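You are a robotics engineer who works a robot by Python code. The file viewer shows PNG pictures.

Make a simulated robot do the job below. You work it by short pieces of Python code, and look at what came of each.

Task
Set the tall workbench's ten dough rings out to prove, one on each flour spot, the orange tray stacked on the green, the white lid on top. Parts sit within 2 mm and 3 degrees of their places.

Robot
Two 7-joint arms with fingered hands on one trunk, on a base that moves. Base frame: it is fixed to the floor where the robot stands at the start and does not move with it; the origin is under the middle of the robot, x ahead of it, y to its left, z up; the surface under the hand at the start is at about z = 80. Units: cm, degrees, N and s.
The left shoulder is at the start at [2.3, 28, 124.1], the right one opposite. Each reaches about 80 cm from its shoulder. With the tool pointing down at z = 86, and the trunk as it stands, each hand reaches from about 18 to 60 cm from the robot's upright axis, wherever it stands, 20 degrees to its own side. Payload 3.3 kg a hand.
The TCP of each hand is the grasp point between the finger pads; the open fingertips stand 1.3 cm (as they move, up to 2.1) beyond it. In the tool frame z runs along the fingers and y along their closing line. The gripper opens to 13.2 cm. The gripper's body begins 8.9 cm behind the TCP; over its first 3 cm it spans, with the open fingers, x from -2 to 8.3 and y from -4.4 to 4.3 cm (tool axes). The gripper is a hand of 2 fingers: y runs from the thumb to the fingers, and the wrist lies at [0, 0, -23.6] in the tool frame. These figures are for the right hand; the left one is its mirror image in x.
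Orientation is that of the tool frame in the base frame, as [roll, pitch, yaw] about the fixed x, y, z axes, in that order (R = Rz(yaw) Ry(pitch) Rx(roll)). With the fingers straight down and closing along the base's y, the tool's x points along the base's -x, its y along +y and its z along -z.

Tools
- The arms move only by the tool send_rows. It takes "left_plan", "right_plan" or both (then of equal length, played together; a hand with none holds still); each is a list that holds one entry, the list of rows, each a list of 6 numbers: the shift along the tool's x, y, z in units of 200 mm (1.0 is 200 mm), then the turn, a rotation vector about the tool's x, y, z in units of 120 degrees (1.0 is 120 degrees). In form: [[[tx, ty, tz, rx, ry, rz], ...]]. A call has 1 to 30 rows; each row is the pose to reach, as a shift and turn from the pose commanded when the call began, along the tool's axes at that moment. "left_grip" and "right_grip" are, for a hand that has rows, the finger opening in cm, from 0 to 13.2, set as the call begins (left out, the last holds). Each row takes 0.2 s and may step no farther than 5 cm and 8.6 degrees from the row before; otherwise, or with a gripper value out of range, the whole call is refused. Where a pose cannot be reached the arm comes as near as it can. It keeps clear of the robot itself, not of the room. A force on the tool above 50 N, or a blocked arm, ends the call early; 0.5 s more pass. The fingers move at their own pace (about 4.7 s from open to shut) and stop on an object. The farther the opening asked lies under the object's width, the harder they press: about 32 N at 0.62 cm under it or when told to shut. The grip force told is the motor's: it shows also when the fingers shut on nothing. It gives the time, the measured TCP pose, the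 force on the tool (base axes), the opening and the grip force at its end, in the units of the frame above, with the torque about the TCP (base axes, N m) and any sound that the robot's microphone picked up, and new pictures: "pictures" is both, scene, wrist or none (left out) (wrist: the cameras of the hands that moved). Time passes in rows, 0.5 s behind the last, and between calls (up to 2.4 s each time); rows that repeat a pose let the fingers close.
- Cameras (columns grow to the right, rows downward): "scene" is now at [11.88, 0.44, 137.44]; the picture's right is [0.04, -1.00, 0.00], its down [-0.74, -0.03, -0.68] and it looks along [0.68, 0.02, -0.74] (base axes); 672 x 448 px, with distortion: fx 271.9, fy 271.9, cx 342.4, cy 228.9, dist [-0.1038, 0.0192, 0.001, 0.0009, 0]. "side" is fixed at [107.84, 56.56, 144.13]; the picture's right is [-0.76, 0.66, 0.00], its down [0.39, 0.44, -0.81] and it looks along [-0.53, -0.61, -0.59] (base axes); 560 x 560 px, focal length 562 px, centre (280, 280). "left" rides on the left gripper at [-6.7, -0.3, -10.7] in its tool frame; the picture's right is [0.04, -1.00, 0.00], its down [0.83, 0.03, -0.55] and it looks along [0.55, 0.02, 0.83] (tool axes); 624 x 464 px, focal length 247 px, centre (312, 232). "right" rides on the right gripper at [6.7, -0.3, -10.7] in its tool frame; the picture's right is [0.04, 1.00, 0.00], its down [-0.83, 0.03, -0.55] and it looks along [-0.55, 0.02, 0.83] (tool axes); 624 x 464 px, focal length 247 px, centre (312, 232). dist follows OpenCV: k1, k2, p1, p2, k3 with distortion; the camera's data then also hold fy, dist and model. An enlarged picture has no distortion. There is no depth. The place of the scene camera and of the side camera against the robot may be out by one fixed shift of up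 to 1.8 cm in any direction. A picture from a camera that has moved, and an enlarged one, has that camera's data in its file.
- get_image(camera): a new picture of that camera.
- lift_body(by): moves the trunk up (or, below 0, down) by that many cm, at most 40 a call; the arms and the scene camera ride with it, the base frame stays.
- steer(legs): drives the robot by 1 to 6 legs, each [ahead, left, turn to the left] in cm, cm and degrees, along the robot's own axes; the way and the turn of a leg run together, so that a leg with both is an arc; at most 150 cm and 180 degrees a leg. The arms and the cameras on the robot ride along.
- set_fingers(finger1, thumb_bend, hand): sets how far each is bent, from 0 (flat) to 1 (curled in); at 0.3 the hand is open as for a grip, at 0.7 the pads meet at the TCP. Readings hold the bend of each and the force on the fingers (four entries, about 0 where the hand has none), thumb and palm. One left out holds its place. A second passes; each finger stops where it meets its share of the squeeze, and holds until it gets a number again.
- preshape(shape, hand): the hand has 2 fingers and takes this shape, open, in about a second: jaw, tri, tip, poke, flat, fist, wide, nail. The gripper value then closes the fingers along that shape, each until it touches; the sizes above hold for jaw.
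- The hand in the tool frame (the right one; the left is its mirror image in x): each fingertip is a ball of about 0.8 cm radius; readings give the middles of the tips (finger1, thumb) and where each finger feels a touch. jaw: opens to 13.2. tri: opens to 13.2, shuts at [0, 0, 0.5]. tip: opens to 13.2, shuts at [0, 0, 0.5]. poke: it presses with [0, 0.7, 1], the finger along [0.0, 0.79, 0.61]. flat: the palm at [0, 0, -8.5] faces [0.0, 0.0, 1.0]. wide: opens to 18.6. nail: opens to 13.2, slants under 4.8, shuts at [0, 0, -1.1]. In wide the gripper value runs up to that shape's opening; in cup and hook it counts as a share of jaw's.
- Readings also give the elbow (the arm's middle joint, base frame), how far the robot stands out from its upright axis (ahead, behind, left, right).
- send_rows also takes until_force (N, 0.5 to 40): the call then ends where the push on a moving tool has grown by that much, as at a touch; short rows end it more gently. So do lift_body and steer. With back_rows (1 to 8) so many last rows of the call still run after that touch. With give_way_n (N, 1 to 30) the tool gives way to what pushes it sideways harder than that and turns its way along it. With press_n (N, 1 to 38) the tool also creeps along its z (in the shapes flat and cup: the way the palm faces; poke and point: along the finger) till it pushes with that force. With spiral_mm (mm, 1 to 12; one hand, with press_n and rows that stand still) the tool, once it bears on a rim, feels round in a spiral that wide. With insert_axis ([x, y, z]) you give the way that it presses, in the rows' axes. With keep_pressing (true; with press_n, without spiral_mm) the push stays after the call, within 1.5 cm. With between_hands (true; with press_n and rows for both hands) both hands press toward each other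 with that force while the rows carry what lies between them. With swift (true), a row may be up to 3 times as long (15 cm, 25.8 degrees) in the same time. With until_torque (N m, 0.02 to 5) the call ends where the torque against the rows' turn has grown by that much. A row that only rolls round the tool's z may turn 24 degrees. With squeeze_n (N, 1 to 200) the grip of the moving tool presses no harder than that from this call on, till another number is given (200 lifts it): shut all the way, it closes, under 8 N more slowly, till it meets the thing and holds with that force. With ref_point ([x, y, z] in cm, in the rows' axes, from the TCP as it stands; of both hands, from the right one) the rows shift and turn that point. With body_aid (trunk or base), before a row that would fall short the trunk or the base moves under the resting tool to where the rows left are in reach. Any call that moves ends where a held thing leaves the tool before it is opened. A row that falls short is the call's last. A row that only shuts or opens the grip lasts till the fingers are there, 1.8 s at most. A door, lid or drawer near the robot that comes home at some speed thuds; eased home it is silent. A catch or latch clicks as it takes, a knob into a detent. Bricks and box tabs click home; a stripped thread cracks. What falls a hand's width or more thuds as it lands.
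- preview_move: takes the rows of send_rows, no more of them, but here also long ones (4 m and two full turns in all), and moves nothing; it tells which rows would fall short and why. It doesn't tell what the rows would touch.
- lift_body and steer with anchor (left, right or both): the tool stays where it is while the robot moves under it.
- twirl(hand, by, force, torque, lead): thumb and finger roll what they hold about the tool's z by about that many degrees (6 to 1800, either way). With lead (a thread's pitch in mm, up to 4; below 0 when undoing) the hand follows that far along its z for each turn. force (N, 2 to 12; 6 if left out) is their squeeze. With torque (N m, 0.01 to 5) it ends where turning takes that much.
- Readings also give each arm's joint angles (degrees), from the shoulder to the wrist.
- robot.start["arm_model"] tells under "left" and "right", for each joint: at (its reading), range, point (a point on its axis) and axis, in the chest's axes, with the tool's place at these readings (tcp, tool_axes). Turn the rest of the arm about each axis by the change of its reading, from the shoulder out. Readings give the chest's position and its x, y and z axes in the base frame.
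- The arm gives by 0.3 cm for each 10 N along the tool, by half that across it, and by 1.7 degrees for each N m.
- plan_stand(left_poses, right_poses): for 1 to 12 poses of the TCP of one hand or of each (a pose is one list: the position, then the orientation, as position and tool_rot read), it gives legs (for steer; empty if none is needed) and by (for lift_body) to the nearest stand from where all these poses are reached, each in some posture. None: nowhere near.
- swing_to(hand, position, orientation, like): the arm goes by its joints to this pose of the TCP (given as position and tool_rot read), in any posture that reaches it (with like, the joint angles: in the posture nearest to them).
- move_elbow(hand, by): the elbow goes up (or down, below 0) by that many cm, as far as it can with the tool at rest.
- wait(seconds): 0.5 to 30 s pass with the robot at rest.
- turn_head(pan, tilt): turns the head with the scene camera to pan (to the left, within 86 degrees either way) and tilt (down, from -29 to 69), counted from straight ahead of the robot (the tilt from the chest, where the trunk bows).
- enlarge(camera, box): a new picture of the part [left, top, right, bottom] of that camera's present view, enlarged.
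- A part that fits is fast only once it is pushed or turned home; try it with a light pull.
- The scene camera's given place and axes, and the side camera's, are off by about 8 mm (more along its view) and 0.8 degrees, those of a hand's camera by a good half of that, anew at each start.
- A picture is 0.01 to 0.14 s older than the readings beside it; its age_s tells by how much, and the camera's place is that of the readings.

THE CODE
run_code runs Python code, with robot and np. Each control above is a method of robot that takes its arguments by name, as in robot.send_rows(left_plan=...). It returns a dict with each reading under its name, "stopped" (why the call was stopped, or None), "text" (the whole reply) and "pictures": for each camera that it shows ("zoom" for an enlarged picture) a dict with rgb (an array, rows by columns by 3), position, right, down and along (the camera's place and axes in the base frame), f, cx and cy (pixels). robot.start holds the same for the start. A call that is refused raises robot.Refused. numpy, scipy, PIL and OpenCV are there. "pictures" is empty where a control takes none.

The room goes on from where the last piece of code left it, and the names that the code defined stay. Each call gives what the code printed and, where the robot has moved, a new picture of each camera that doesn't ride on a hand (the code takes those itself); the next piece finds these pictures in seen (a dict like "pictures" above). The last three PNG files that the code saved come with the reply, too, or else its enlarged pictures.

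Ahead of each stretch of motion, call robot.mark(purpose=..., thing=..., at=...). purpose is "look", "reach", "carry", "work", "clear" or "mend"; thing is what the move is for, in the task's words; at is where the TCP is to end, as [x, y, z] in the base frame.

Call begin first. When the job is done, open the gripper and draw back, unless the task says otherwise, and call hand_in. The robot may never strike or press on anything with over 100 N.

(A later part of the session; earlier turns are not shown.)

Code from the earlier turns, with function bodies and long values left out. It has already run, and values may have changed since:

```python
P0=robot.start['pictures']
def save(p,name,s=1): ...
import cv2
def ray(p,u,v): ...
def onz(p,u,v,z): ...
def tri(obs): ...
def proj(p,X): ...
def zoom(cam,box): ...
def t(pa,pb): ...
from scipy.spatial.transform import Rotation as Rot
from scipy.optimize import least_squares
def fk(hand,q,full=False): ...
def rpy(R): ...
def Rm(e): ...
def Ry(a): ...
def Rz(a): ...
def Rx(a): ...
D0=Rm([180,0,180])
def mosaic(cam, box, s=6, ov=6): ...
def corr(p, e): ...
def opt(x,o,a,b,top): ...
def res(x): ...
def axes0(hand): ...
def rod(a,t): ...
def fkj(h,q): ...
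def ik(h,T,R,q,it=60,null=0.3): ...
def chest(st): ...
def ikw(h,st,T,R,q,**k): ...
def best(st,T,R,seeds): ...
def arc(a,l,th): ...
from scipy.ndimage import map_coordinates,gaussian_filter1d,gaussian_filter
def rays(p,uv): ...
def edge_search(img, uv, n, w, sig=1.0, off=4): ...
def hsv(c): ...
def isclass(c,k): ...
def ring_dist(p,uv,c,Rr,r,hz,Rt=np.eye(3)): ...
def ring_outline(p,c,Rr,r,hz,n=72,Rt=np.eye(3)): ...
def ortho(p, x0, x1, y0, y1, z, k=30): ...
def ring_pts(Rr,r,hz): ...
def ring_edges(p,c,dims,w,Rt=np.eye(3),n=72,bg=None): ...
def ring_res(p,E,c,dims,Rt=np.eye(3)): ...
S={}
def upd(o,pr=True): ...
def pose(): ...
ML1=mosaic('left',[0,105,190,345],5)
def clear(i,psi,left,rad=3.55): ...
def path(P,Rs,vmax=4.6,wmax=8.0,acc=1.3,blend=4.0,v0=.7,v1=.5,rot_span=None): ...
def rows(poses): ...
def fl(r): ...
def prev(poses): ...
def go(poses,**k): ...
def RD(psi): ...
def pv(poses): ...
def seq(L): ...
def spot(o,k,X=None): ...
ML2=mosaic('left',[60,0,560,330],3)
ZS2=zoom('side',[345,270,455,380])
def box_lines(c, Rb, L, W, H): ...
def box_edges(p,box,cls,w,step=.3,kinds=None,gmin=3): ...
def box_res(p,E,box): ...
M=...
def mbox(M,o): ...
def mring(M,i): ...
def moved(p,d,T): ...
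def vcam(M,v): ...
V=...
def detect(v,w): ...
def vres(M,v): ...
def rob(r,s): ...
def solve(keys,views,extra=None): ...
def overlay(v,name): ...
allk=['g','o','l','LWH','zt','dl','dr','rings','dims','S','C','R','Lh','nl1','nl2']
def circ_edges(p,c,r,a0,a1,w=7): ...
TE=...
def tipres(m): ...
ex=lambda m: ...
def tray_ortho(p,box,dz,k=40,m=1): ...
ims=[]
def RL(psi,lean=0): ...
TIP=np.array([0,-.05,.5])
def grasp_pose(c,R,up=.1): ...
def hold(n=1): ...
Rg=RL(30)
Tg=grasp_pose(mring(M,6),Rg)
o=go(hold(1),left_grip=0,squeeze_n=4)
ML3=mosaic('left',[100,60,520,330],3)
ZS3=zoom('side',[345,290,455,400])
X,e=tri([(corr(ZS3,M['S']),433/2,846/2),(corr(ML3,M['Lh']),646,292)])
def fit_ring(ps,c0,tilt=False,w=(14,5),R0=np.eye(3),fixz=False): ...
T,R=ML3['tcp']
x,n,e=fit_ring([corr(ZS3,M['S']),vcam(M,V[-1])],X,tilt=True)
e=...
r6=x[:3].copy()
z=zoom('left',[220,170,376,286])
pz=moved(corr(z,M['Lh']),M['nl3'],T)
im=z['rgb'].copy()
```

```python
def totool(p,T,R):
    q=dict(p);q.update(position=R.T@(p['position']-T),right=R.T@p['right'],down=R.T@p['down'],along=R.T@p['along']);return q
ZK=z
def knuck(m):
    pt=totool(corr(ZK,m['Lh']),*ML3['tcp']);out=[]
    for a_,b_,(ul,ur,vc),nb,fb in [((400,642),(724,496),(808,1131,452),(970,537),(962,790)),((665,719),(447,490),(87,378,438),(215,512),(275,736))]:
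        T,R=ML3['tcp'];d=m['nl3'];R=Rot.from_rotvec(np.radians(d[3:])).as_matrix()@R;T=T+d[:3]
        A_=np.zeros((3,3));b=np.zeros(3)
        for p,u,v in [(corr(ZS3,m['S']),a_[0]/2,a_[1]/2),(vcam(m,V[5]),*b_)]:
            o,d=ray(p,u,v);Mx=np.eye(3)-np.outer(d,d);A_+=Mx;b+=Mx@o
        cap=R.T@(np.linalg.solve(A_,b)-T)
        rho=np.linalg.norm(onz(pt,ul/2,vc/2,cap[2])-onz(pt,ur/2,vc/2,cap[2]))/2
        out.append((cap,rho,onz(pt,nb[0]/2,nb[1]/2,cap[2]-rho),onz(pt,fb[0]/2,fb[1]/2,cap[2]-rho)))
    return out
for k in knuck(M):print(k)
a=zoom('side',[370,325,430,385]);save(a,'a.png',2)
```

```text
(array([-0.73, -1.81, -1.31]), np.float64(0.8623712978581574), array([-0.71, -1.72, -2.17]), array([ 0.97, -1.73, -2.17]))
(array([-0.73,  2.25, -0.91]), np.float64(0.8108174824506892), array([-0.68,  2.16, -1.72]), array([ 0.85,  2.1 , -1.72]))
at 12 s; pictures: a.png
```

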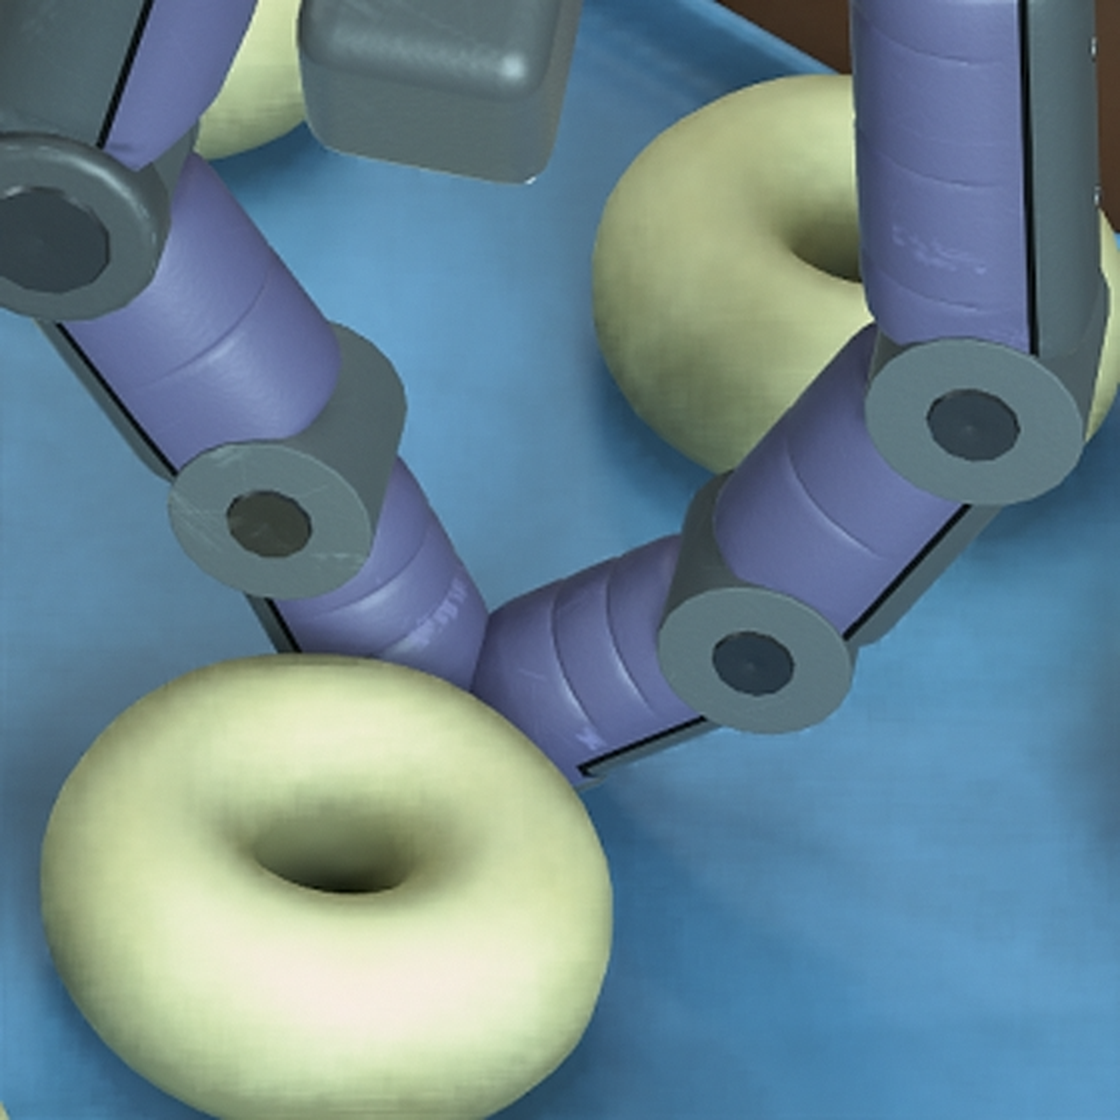

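```python
M['rings'][12:14]=r6[:2]
for v in V:
    v['rings']=[i for i in v['rings'] if i!=6];v['ER'].pop(6,None)
TIP=np.array([0.08,-.05,.5])
LOG=[]
def go(poses,**k):
    o=upd(robot.send_rows(left_plan=fl(rows(poses)),**k));T,R=pose()
    er=np.r_[T-poses[-1][0],np.degrees(Rot.from_matrix(R@poses[-1][1].T).as_rotvec())];LOG.append((poses[-1],T,R,S['left_joint angles']));print('   rows',len(poses),'miss',er);return o
T,R=pose();Rg=RL(30);Tg=grasp_pose(mring(M,6),Rg,0.05);print(Tg)
robot.mark(purpose='mend',thing='dough ring',at=Tg.round(1).tolist())
o=go(hold(1),left_grip=5.6)
T,R=pose()
o=go(path([T,T+R@[-.6,-.7,0],Tg],[R,Rg],vmax=1.2,v1=.2,blend=1))
def snap(box=(100,60,520,330),s=3):
    p=mosaic('left',box,s);p['tcp']=pose();p['tips']=S['left_fingertips'];return p
def sidez(X,half=47):
    uv=proj(corr(P0['side'],M['S']),X)[0];return corr(zoom('side',[uv[0]-half,uv[1]-half,int(uv[0]-half)+2*half,int(uv[1]-half)+2*half]),M['S'])
p=snap((208,130,416,285));ps_=sidez(mring(M,6));T,R=pose()
x,n,e=fit_ring([corr(p,M['Lh'])],mring(M,6),fixz=True);print(x,n,e,'in tool',R.T@(x[:3]-T))
print(fit_ring([ps_],mring(M,6),fixz=True))
save(p,'a.png',1.5);save(ps_,'b.png',1.5)
```

```text
[55.93 19.81 81.92]
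t 12.6 stop None pos [52.97, 18.93, 82.0] rot [-179.9, -0.1, -149.7] F [-0.4, -0.1, -0.9] gap 5.55 gf 0.0 
   tips [[-0.05, 3.61, 0.48], [0.01, -3.6, 0.51]] ff [0.0, 0.0, 0.0, 0.0, 0.1, 0.0] q [84.0, 131.6, -121.5, 96.5, -52.9, 0.8, -117.6]
   rows 1 miss [0. 0. 0. 0. 0. 0.]
t 13.8 stop None pos [55.77, 19.82, 81.92] rot [179.4, 0.3, -149.7] F [-0.1, -0.7, 0.1] gap 5.57 gf 0.0 
   tips [[-0.05, 3.61, 0.48], [0.01, -3.6, 0.51]] ff [0.0, 0.0, 0.1, 0.1, 0.0, 0.0] q [85.0, 127.3, -121.5, 87.8, -54.0, 4.4, -120.3]
   rows 4 miss [-0.16  0.01 -0.    0.67  0.04  0.3 ]
[55.96 19.85 81.37 -0.    0.  ] [67] 0.017 in tool [-0.18 -0.07  0.55]
(array([55.89, 19.72, 81.37, -0.  , -0.  ]), [71], 0.009)
at 14 s; pictures: scene, side, a.png, b.png
```

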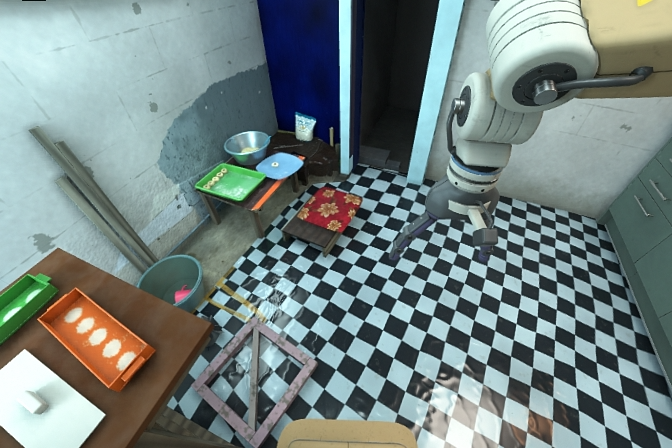

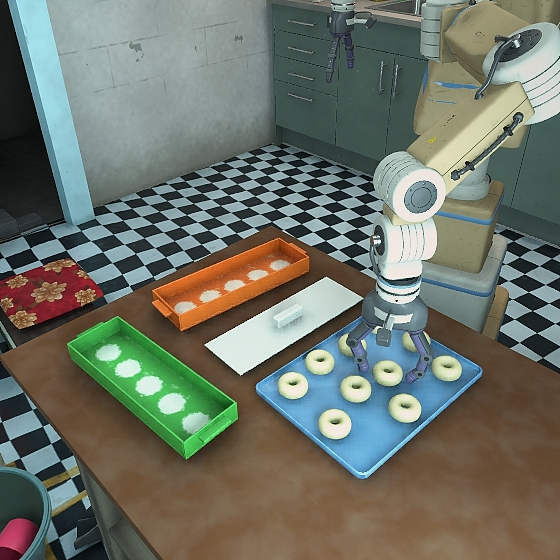

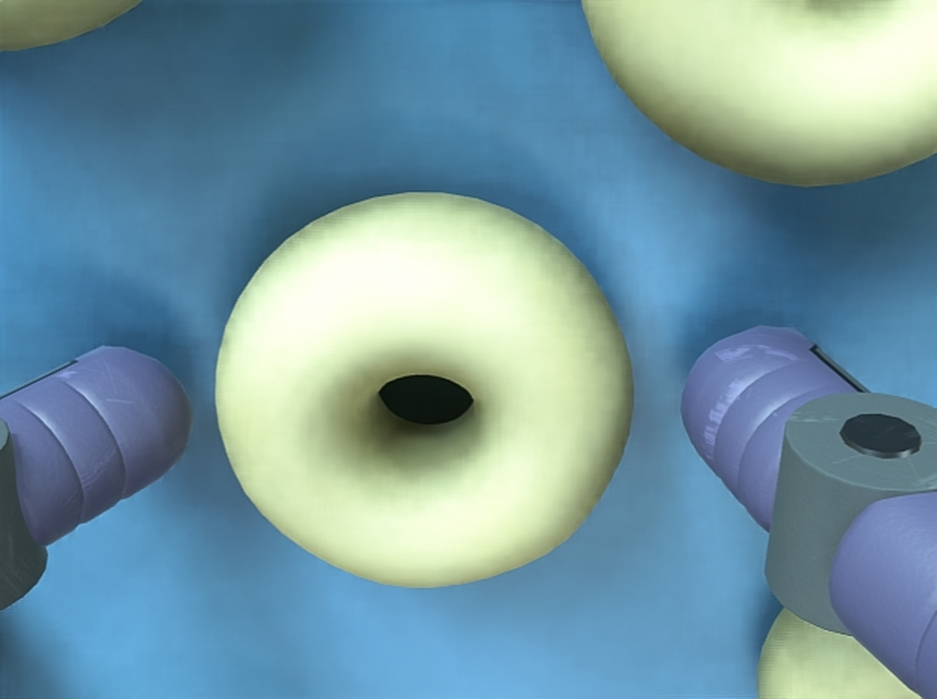

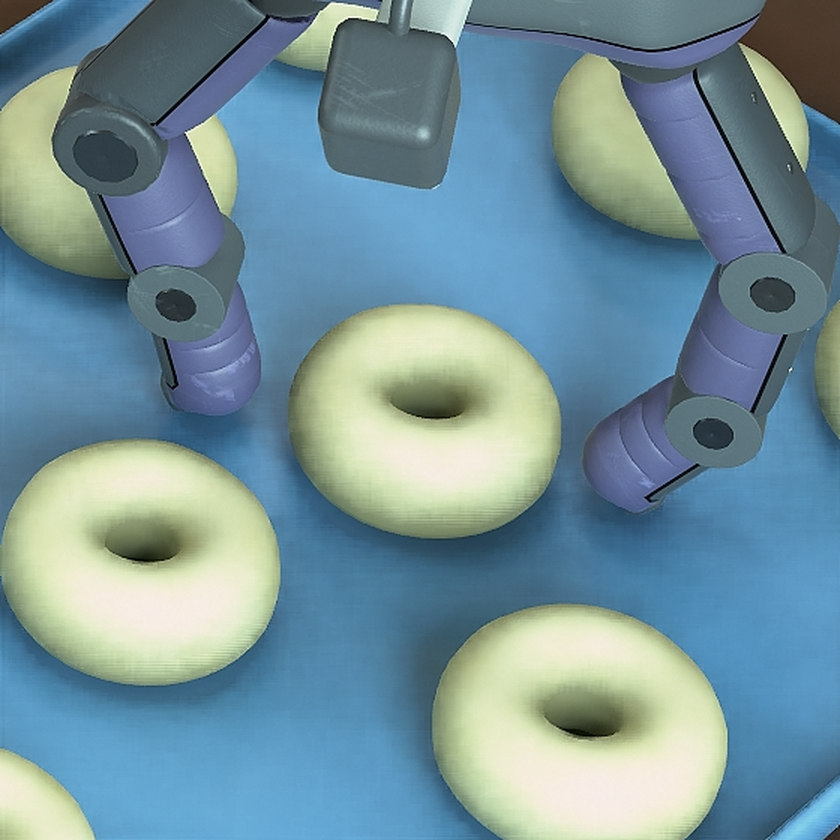

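```python
def rel(d,R2=None):
    T,R=pose();return (T+np.array(d),R if R2 is None else R2)
def inhand(c0=None,tilt=True,pr=True):
    T,R=pose();p=zoom('left',(208,130,416,285));c0=T+R@[0,0,.55] if c0 is None else c0
    x,n,e=fit_ring([corr(p,M['Lh'])],c0,tilt=False,w=(30,10,5));t_=R.T@(x[:3]-T)
    if pr:print('ring',x,n,e,'in tool',t_)
    return p,t_
T,R=pose()
o=go([rel(R@[-.2,-.03,0])]);p,t_=inhand()
o=go(hold(1),left_grip=4.3,squeeze_n=4)
p,t_=inhand();ps_=sidez(mring(M,6));print(fit_ring([ps_,corr(p,M['Lh'])],mring(M,6),tilt=True));p2,t_=inhand()
save(p2,'a.png',1.5);save(ps_,'b.png',1.5)
```

```text
t 14.2 stop None pos [55.97, 19.98, 81.91] rot [179.4, 0.3, -149.7] F [0.0, -0.5, 1.0] gap 5.57 gf 0.0 
   tips [[-0.05, 3.61, 0.48], [0.01, -3.6, 0.51]] ff [0.3, 0.0, 0.0, 0.0, 0.3, 0.0] q [85.1, 127.0, -121.8, 87.2, -53.8, 4.6, -120.5]
   rows 1 miss [ 0.01  0.08 -0.01  0.    0.    0.  ]
ring [56.06 19.72 81.41 -0.    0.  ] [68] 0.006 in tool [ 0.06 -0.28  0.5 ]
t 15.5 stop None pos [56.15, 19.82, 81.88] rot [179.4, 0.3, -149.7] F [-0.1, -0.5, -0.4] gap 4.26 gf 2.2 
   tips [[0.03, 2.9, 0.45], [-0.01, -2.91, 0.4]] ff [2.6, 0.0, 0.0, 0.0, 2.7, 0.1] q [85.0, 126.9, -121.7, 87.0, -53.8, 4.8, -120.6]
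   rows 1 miss [ 0.18 -0.16 -0.03  0.    0.    0.  ]
ring [55.89 19.62 81.35 -0.    0.  ] [67] 0.026 in tool [ 0.33 -0.05  0.53]
(array([55.89, 19.62, 81.38,  1.48, -0.93]), [65, 66], 0.031)
ring [55.89 19.62 81.35 -0.    0.  ] [66] 0.028 in tool [ 0.33 -0.05  0.52]
at 16 s; pictures: scene, side, a.png, b.png
```

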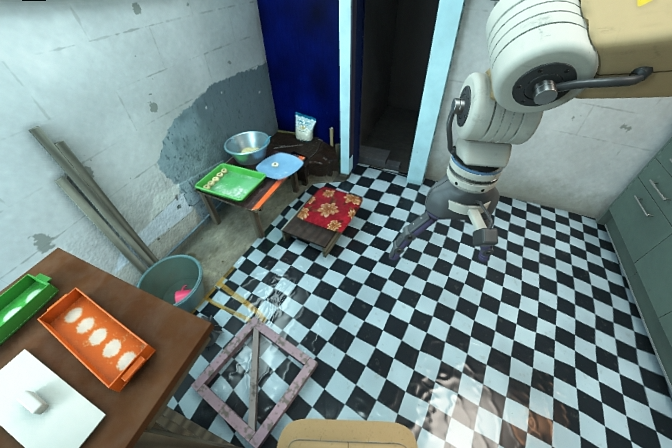

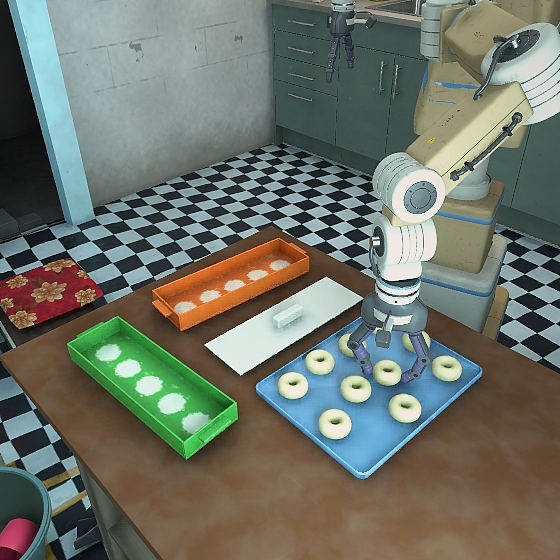

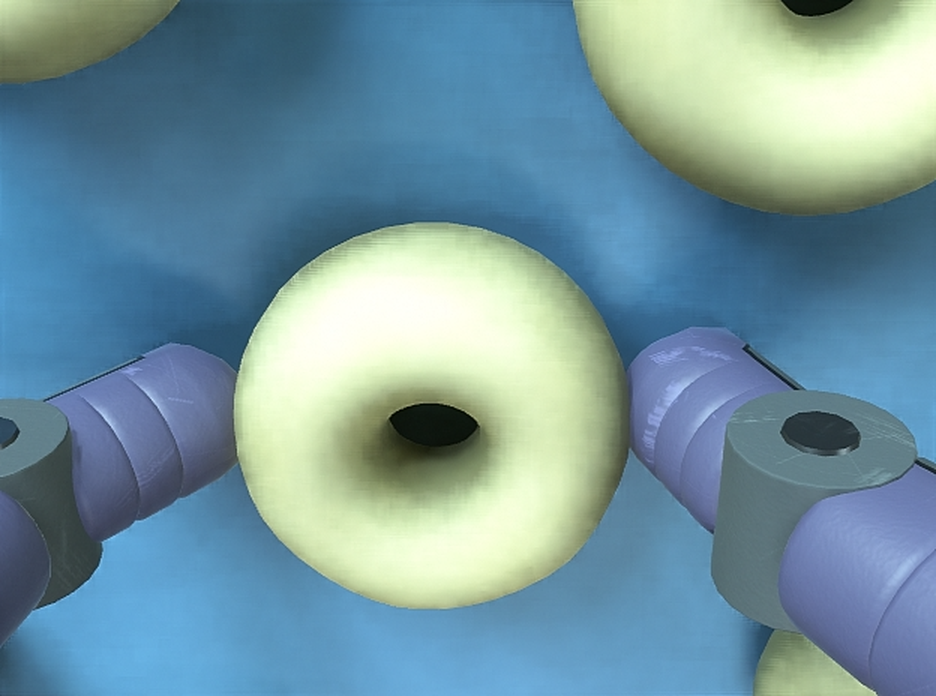

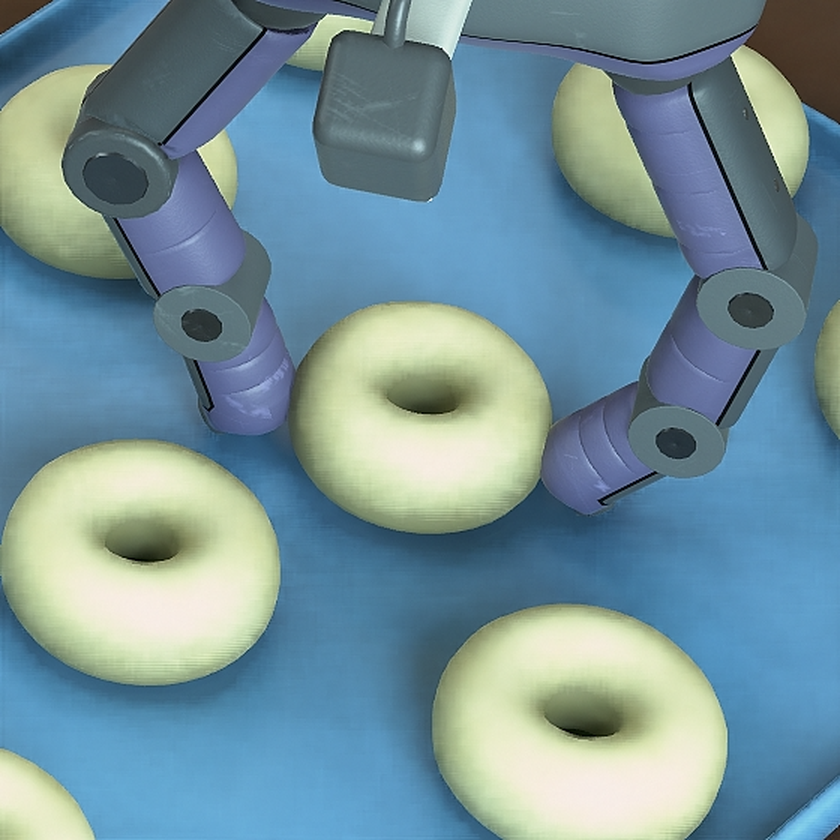

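```python
def camR(p):
    U,_,Vt=np.linalg.svd(np.stack([p['right'],p['down'],p['along']],1));return U@Vt
for q in (ML1,ML2,ML3):
    T,R=q['tcp'];print(R.T@(q['position']-T),np.round(R.T@camR(q),4).ravel()*100)
T,R=pose();print(R.T@(p2['position']-T),np.round(R.T@camR(p2),4).ravel()*100)
g=robot.get_image(camera='left');print(g['text'],g['pictures']['left']['position'],p2['position'])
# knuckles while holding
pc=corr(p2,M['Lh'])
for nm,a_,b_ in [('th dist',(201,324),(820,430))]:
    X_,e=tri([(ps_,a_[0]/1.5,a_[1]/1.5),(pc,b_[0]/1.5,b_[1]/1.5)]);print(nm,R.T@(X_-T),e)
pt=totool(ps_,T,R)
for nm,a_,x_ in [('th d',(201,324),-.79),('th m',(116,178),-.9),('f d',(676,443),-.75),('f m',(751,310),-.82)]:
    o_,d_=ray(pt,a_[0]/1.5,a_[1]/1.5);print(nm,o_+d_*(x_-o_[0])/d_[0])
p,t_=inhand()
```

```text
[ -6.77  -0.34 -10.67] [  4.05  83.18  55.36 -99.92   3.27   2.38   0.17 -55.41  83.25]
[ -6.65  -0.26 -10.64] [  3.98  83.3   55.18 -99.92   3.29   2.23   0.04 -55.22  83.37]
[ -6.56  -0.36 -10.57] [  4.17  83.16  55.37 -99.91   3.44   2.36   0.06 -55.42  83.24]
[ -6.59  -0.26 -10.72] [  4.09  83.34  55.12 -99.92   3.54   2.07  -0.22 -55.16  83.41]
taken [61.98 22.8  92.63] [61.98 22.8  92.63]
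th dist [-0.78 -3.77 -1.6 ] [0.01, 0.01]
th d [-0.79 -3.78 -1.61]
th m [-0.9  -5.4  -4.57]
f d [-0.75  4.28 -1.17]
f m [-0.82  5.11 -4.46]
ring [55.89 19.62 81.35 -0.    0.  ] [67] 0.026 in tool [ 0.33 -0.05  0.52]
at 16 s; pictures: 127_zoom.png
```

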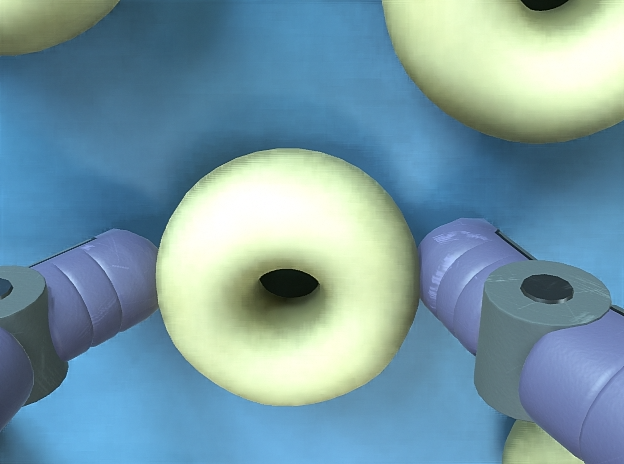

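```python
CT=np.array([-6.65,-.26,-10.64]);CR=ML2['tcp'][1].T@camR(ML2);TIP=np.array([0,-.03,.47])
def tcp_of(p):
    R=camR(p)@CR.T;return p['position']-R@CT,R
FL=-2.95;RH=1.03
def spot(o,k):
    c,Rb,*_=mbox(M,o);return c+Rb@[5.5*(k-2)*M['LWH'][0]/29.05,0,FL+RH]
def fit_soft(ps,c0,ydir,w=(30,10,5),zs=None):
    x=np.r_[c0,0,0,-.04,0.].astype(float);yd=np.array([ydir[0],ydir[1],0]);yd/=np.linalg.norm(yd);xd=np.cross(yd,[0,0,1])
    def un(x): return x[:3],Rot.from_rotvec(np.radians(x[3]*xd+x[4]*yd)).as_matrix()@(np.eye(3)+x[5]*np.outer(yd,yd)+x[6]*np.outer(xd,xd))
    for w_ in w:
        c,Rt=un(x);E=[ring_edges(p,c,M['dims'],w_,Rt=Rt) for p in ps]
        f=lambda x:np.r_[np.concatenate([rob(ring_res(p,e,un(x)[0],M['dims'],un(x)[1]),.03) for p,e in zip(ps,E)]),x[3:5]/3,(x[5]+.03)/.02,x[6]/.004,0 if zs is None else (x[2]-c0[2])/zs]
        x=least_squares(f,x,x_scale=[.1,.1,.1,1,1,.01,.01]).x
    r=np.concatenate([ring_res(p,e,un(x)[0],M['dims'],un(x)[1]) for p,e in zip(ps,E)])
    return x,[len(e[0]) for e in E],round(float(np.median(np.abs(r))),3)
NV=[10]
def look(obj='',rs=(),box=(0,0,624,400),s=2,w=(16,6,4)):
    p=mosaic('left',box,s);p['tcp']=tcp_of(p);NV[0]+=1;i='l%d'%NV[0]
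    v=dict(id=i,p=p,cam='Lh',obj=obj,rings=list(rs));M['n'+i]=np.zeros(6)
    for w_ in w: detect(v,w_);solve(['n'+i],[v])
    d=M['n'+i];T,R=p['tcp'];v['T']=T+d[:3];v['R']=Rot.from_rotvec(np.radians(d[3:])).as_matrix()@R;r=vres(M,v)
    print(i,'pose fix',d,'n',len(r),'res',np.median(np.abs(r)).round(3),'tcp',v['T'],'vs reading',v['T']-pose()[0]);return v
def carry(Tt,Rt,zc=87.,extra=()):
    T,R=pose();return path([T,[T[0],T[1],zc],*extra,[Tt[0],Tt[1],zc],Tt],[R,Rt],blend=[(2.2,5)]+[(8,8)]*len(extra)+[(3,1.6)],rot_span=(2.5,3.5),v0=.5,v1=.3,acc=1.1)
def held_tool():
    p=zoom('left',(208,130,416,285));T,R=tcp_of(p);x,n,e=fit_soft([corr(p,M['Lh'])],T+R@[0,0,.55],R[:,1],zs=.1);t_=R.T@(x[:3]-T);print('held',t_,x[3:],n,e);return t_,p
t_,p=held_tool()
Rt=RL(M['o'][2]+47);Tt=spot('o',3)+[0,0,.6]-Rt@t_
p_=carry(Tt,Rt);print(pv(p_))
robot.mark(purpose='carry',thing='dough ring',at=(Tt-[0,0,.6]).round(1).tolist())
o=go(p_)
def check(o_,k,obj=None):
    v=look(obj or o_);ps_=sidez(spot(o_,k));x,n,e=fit_soft([vcam(M,v),ps_],v['T']+v['R']@t_,v['R'][:,1],w=(14,6,4))
    print('ring',x,n,e,'in tool',v['R'].T@(x[:3]-v['T']),'\n OFF',x[:3]-spot(o_,k));overlay(v,'a.png');save(ps_,'b.png',1.5);return v,x[:3]-spot(o_,k)
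v,off=check('o',3,'ol')
```

```text
held [ 0.22 -0.02  0.5 ] [ 0.78  1.53 -0.03  0.  ] [67] 0.005
every row is in reach
t 19.1 stop None pos [64.56, -15.02, 83.28] rot [-179.8, -0.3, -135.8] F [0.5, 0.2, 0.0] gap 4.12 gf 0.4 
   tips [[0.03, 2.9, 0.45], [0.04, -2.92, 0.47]] ff [0.9, 0.1, 0.0, 0.0, 0.9, 0.0] q [78.1, 72.5, -99.3, 63.6, -68.4, 6.1, -74.9]
   rows 13 miss [-0.32 -0.03  0.16 -0.35  0.07 -0.28]
l11 pose fix [-0.04  0.01 -0.16  0.03 -0.02  0.13] n 208 res 0.008 tcp [ 64.48 -15.03  83.3 ] vs reading [-0.08 -0.01  0.02]
ring [ 64.35 -15.15  82.83  -1.31  -2.2   -0.05  -0.  ] [59, 51] 0.012 in tool [0.18 0.   0.48] 
 OFF [-0.39  0.01  0.81]
at 19 s; pictures: scene, side, a.png, b.png
```

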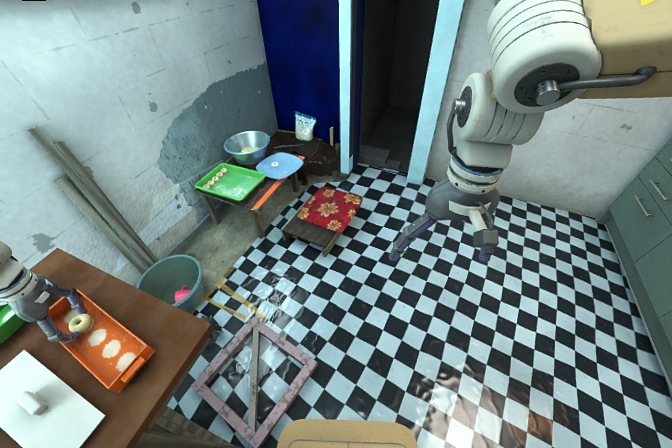

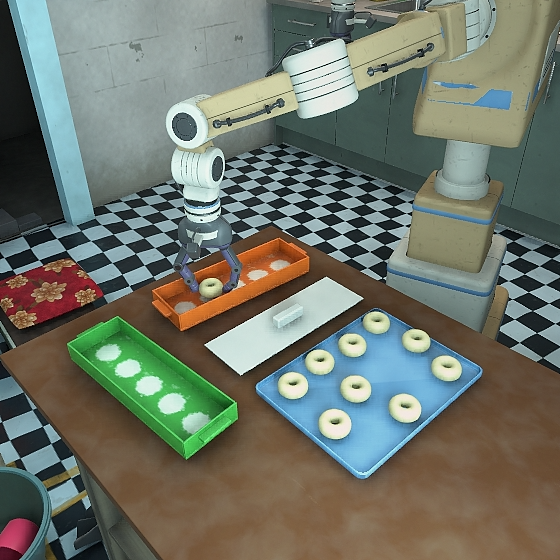

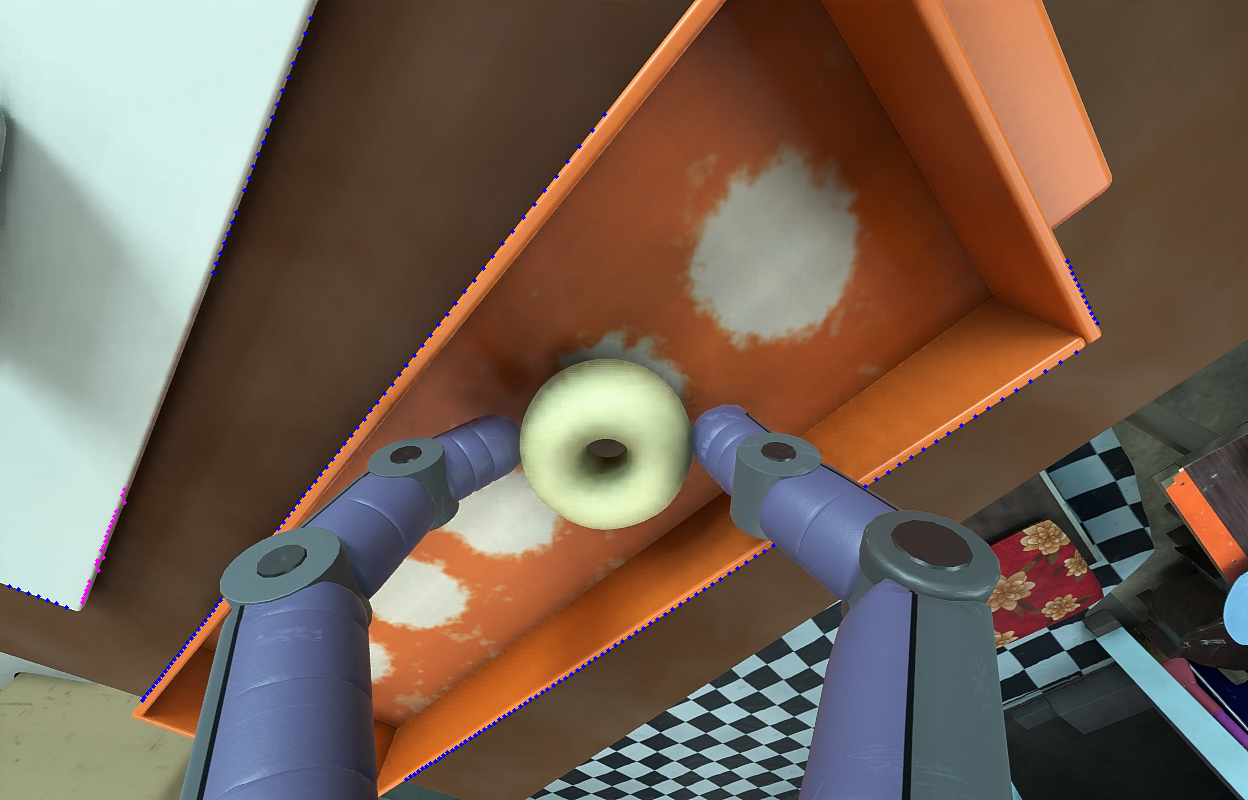

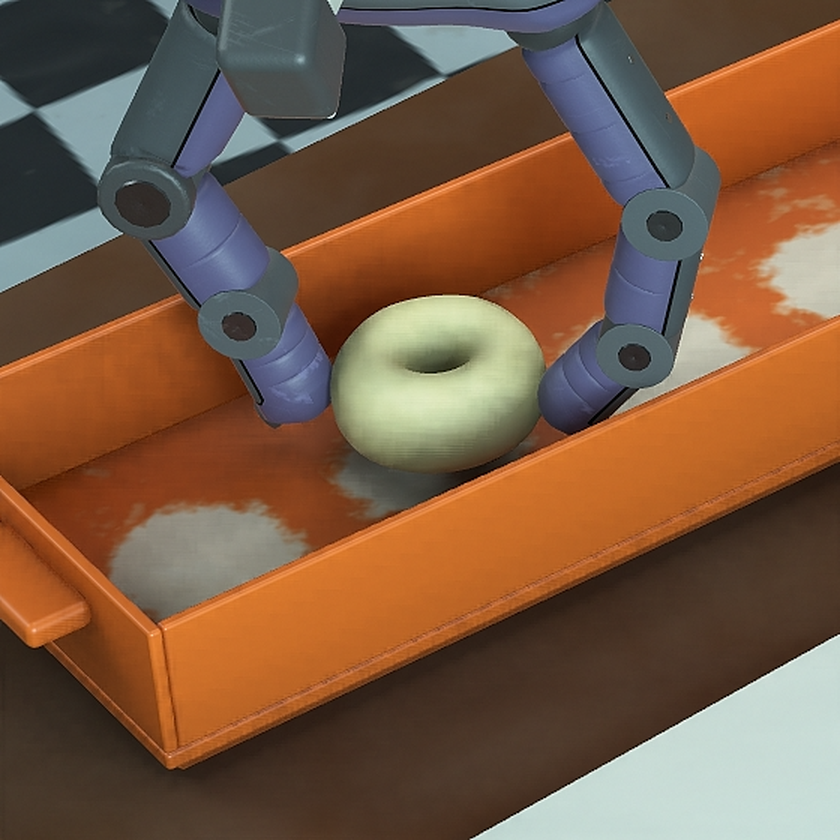

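```python
VS=[v]
def nudge(d,n=3,**k):
    T,R=pose();d=np.array(d,float)
    fxy={1:[1],2:[.9,1],3:[.7,1,1],4:[.5,.9,1,1]}[n];fz={1:[1],2:[.6,1],3:[.3,.75,1],4:[.2,.55,.85,1]}[n]
    return go([(T+d*[a,a,b],R) for a,b in zip(fxy,fz)],**k)
o=nudge(-off-[0,0,.03])
v,off=check('o',3,'o');VS.append(v)
```

```text
t 20.0 stop None pos [64.96, -14.96, 82.41] rot [-179.8, -0.3, -135.8] F [-0.2, 0.6, -0.5] gap 4.12 gf 0.4 
   tips [[0.03, 2.9, 0.45], [0.04, -2.92, 0.47]] ff [0.8, 0.1, 0.0, 0.1, 0.9, 0.1] q [76.8, 71.1, -99.9, 60.6, -67.0, 7.3, -76.1]
   rows 3 miss [ 0.01  0.07 -0.03  0.    0.    0.  ]
l12 pose fix [-0.05  0.03 -0.12  0.04  0.05  0.04] n 152 res 0.002 tcp [ 64.87 -15.05  82.44] vs reading [-0.09 -0.09  0.03]
ring [ 64.73 -15.18  81.96   0.81   0.41  -0.05  -0.  ] [58, 45] 0.013 in tool [0.19 0.   0.49] 
 OFF [-0.01 -0.02 -0.06]
at 20 s; pictures: scene, side, a.png, b.png
```

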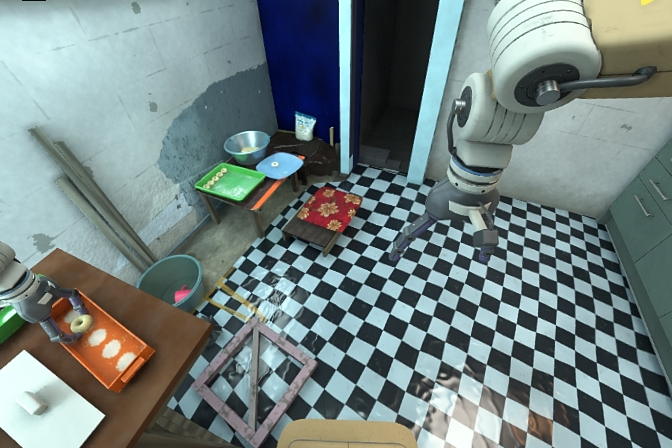

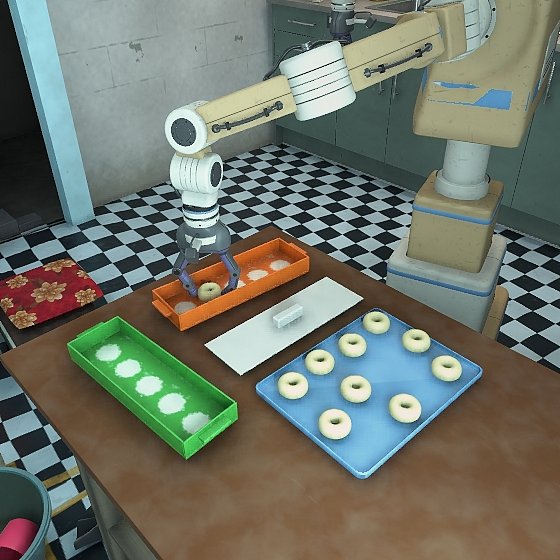

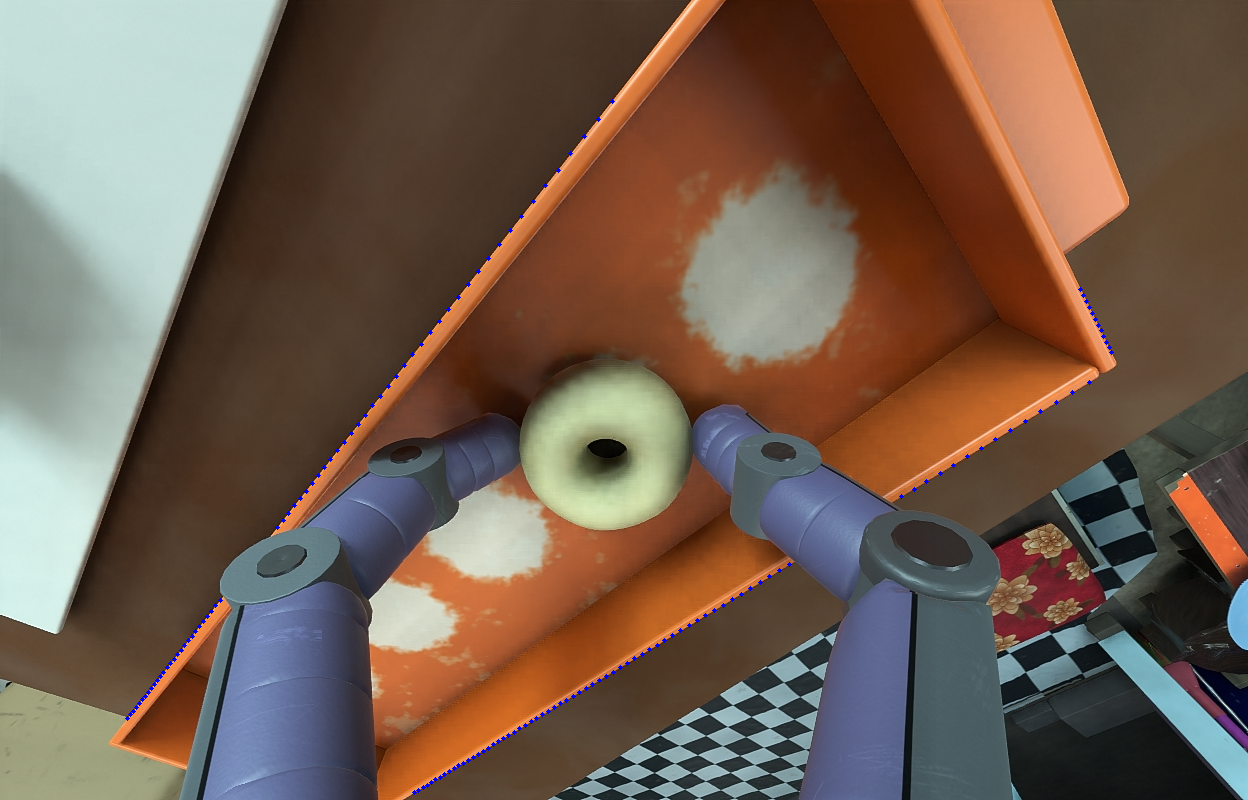

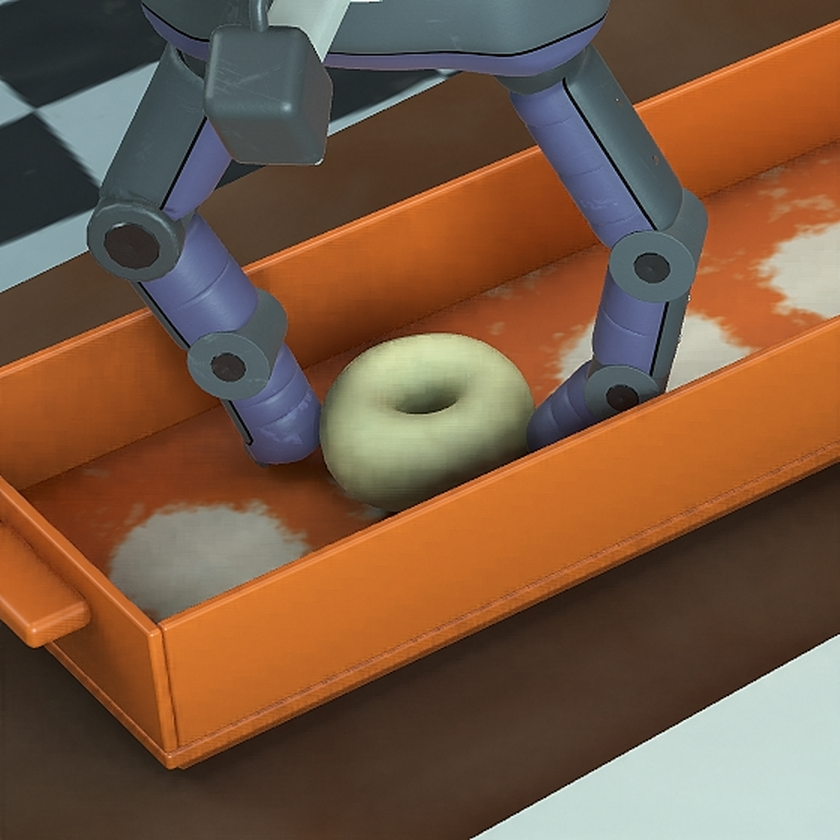

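```python
c,Rb,*_=mbox(M,'o');pt=totool(vcam(M,v),c,Rb)
for z_ in (-2.95,-3.05,-3.15):print(onz(pt,998,320,z_),onz(pt,1097,367,0),onz(pt,769,265,z_))
print(tri([(totool(vcam(M,v),c,Rb),769,265),(totool(vcam(M,V[2]),c,Rb),153,541)]))
robot.mark(purpose='clear',thing='dough ring',at=pose()[0].round(1).tolist())
o=go(hold(1),left_grip=5.05)
v,off=check('o',3,'o')
```

```text
[14.2  -4.55 -2.95] [14.24 -4.51  0.  ] [11.11  0.35 -2.95]
[14.23 -4.63 -3.05] [14.24 -4.51  0.  ] [11.11  0.32 -3.05]
[14.26 -4.7  -3.15] [14.24 -4.51  0.  ] [11.12  0.28 -3.15]
(array([11.16,  0.11, -3.36]), [0.1, 0.1])
t 21.0 stop None pos [64.97, -14.97, 82.44] rot [-179.8, -0.3, -135.8] F [-0.4, -0.7, -0.5] gap 4.97 gf 0.1 
   tips [[0.0, 3.29, 0.47], [-0.04, -3.46, 0.52]] ff [0.0, 0.1, 0.0, 0.0, 0.0, 0.0] q [76.8, 71.1, -99.8, 60.7, -67.0, 7.3, -76.1]
   rows 1 miss [ 0.01 -0.01  0.03  0.    0.    0.  ]
l13 pose fix [-0.05  0.02 -0.12  0.04  0.05  0.04] n 149 res 0.002 tcp [ 64.88 -15.05  82.47] vs reading [-0.09 -0.08  0.03]
ring [ 64.72 -15.19  81.94  -0.2    0.7   -0.01  -0.  ] [57, 50] 0.012 in tool [0.21 0.02 0.53] 
 OFF [-0.02 -0.02 -0.08]
at 21 s; pictures: scene, side, a.png, b.png
```

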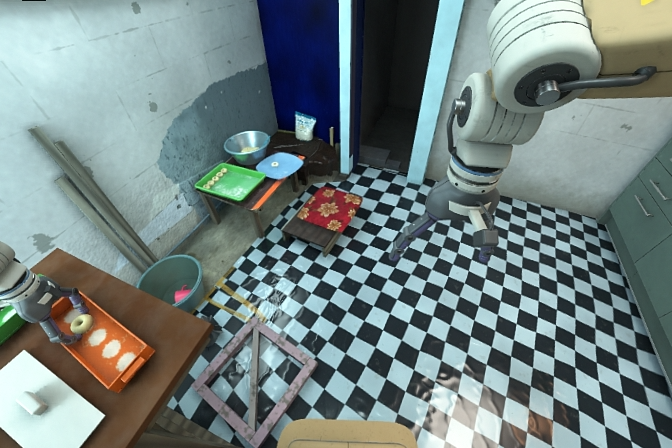

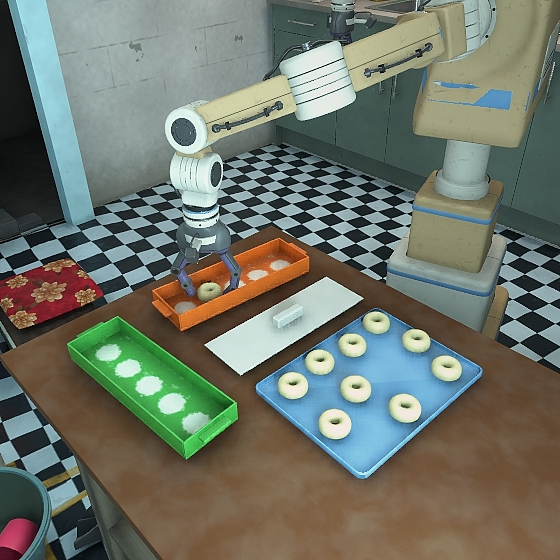

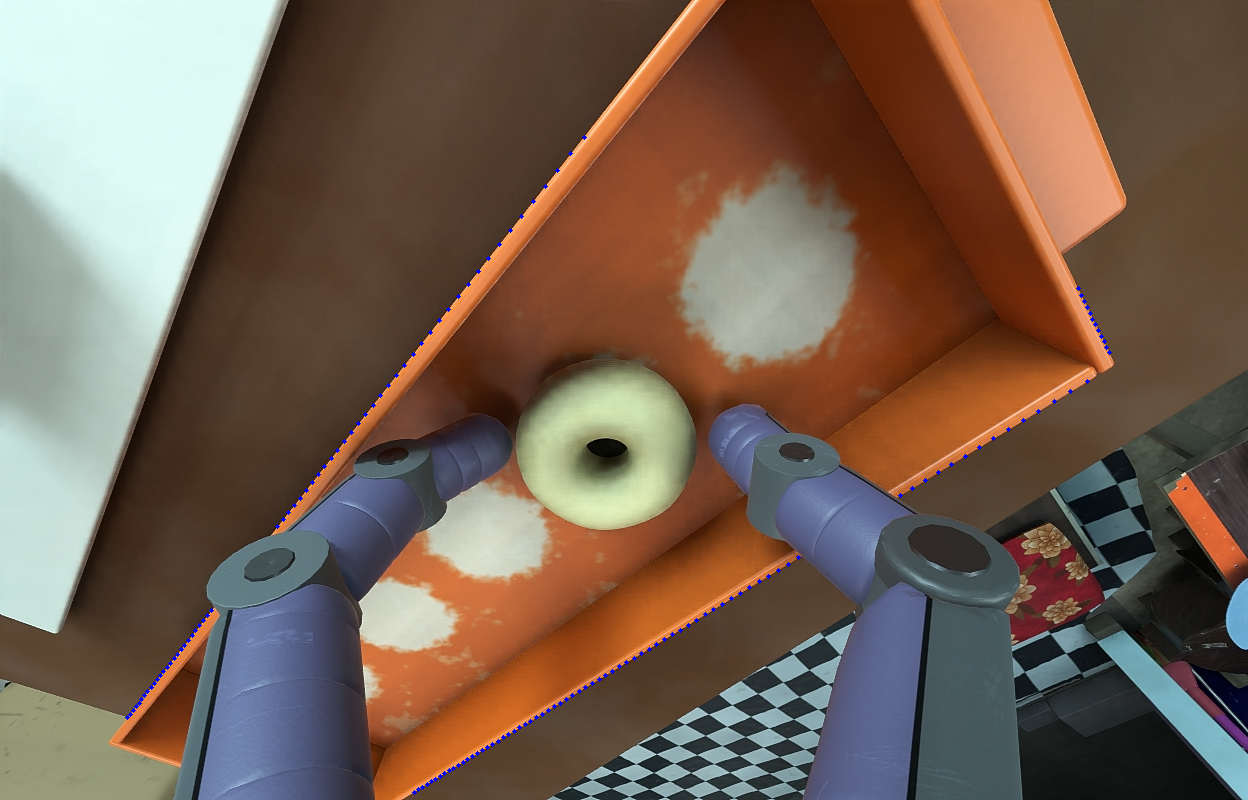

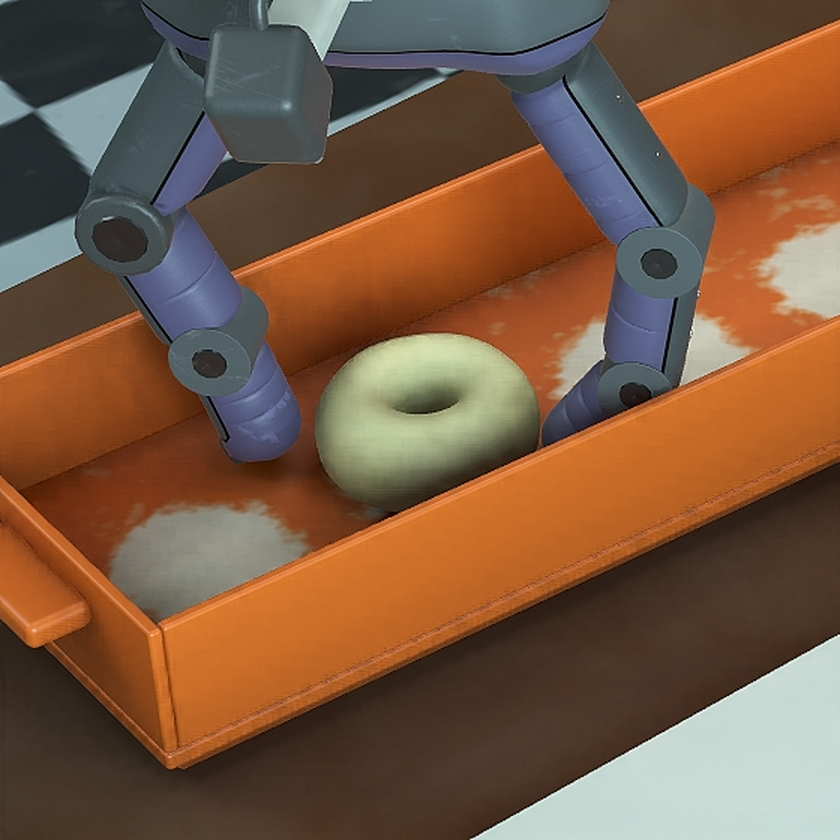

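```python
RH=.95
def spot_cent(p,o,ks):
    im=tray_ortho(p,mbox(M,o),FL);sat=cv2.cvtColor(im,cv2.COLOR_RGB2HSV)[...,1]/255.;out=[]
    for k in ks:
        c=np.array([(15.5+5.5*(k-2))*40,230]);a=np.linspace(0,2*np.pi,90,endpoint=False);rs=np.arange(40,110)
        pr=map_coordinates(sat,[c[1]-np.outer(np.sin(a),rs)-.5,c[0]+np.outer(np.cos(a),rs)-.5],order=1);r=(40+(pr<.35).sum(1))/40
        x=least_squares(lambda x:x[0]*np.cos(a)+x[1]*np.sin(a)+x[2]-r,[0,0,2],loss='soft_l1',f_scale=.1).x;out.append(x)
    return np.array(out)
print(spot_cent(vcam(M,v),'o',[4]));print(spot_cent(vcam(M,V[2]),'o',range(5)));print(spot_cent(vcam(M,V[0]),'g',range(4)))
FP=[];FR=[]
for pts_,rad in [([(3.3,.47),(4.62,-1.2),(5.3,-4.5)],(.8,.86)),([(-3.45,.5),(-4.15,-1.55),(-5.6,-4.6)],(.86,.93))]:
    for k in range(2):
        for t in np.linspace(0,1,12):
            y,z=(1-t)*np.array(pts_[k])+t*np.array(pts_[k+1]);FP.append([0,y,z-.5]);FR.append(rad[k])
FP=np.array(FP);FR=np.array(FR)
def wallclear(R,end=3.24):
    X=FP@R.T;dz=np.maximum(X[:,2]-2.0,0)
    f=lambda d:(np.where(d>0,np.hypot(d,dz),np.where(dz>0,dz,d))-FR).min()
    return np.array([f(end-X[:,0]),f(4.52-X[:,1]),f(4.52+X[:,1])])
for lean in (0,-10,-15,-20):
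  for roll in (0,-4,-8):
    b=max(((wallclear(RL(ph,lean)@Rx(-roll)).min(),ph) for ph in np.arange(25,55,.5)));print(lean,roll,b[1],wallclear(RL(b[1],lean)@Rx(-roll)))
print(wallclear(RL(47),9))
```

```text
[[-0.11  0.03  1.95]]
[[-0.02  0.01  1.95]
 [-0.05 -0.03  1.96]
 [-0.01  0.03  1.97]
 [-0.09 -0.02  1.96]
 [-0.13  0.03  1.97]]
[[ 0.11 -0.05  1.98]
 [ 0.03 -0.05  1.99]
 [ 0.02 -0.04  2.02]
 [-0.02 -0.    1.99]]
0 0 36.0 [-0.14 -0.13  0.18]
0 -4 39.5 [-0.16 -0.13  0.54]
0 -8 43.0 [-0.15 -0.13  0.9 ]
-10 0 38.0 [0.04 0.18 0.01]
-10 -4 39.5 [0.12 0.1  0.28]
-10 -8 43.0 [0.11 0.11 0.59]
-15 0 41.0 [-0.01  0.46 -0.02]
-15 -4 41.0 [0.17 0.3  0.18]
-15 -8 42.0 [0.19 0.17 0.4 ]
-20 0 44.0 [-0.07  0.74 -0.08]
-20 -4 43.0 [0.09 0.52 0.09]
-20 -8 41.5 [0.24 0.25 0.23]
[4.72 0.46 0.7 ]
at 21 s; pictures: none, as the robot has not moved
```

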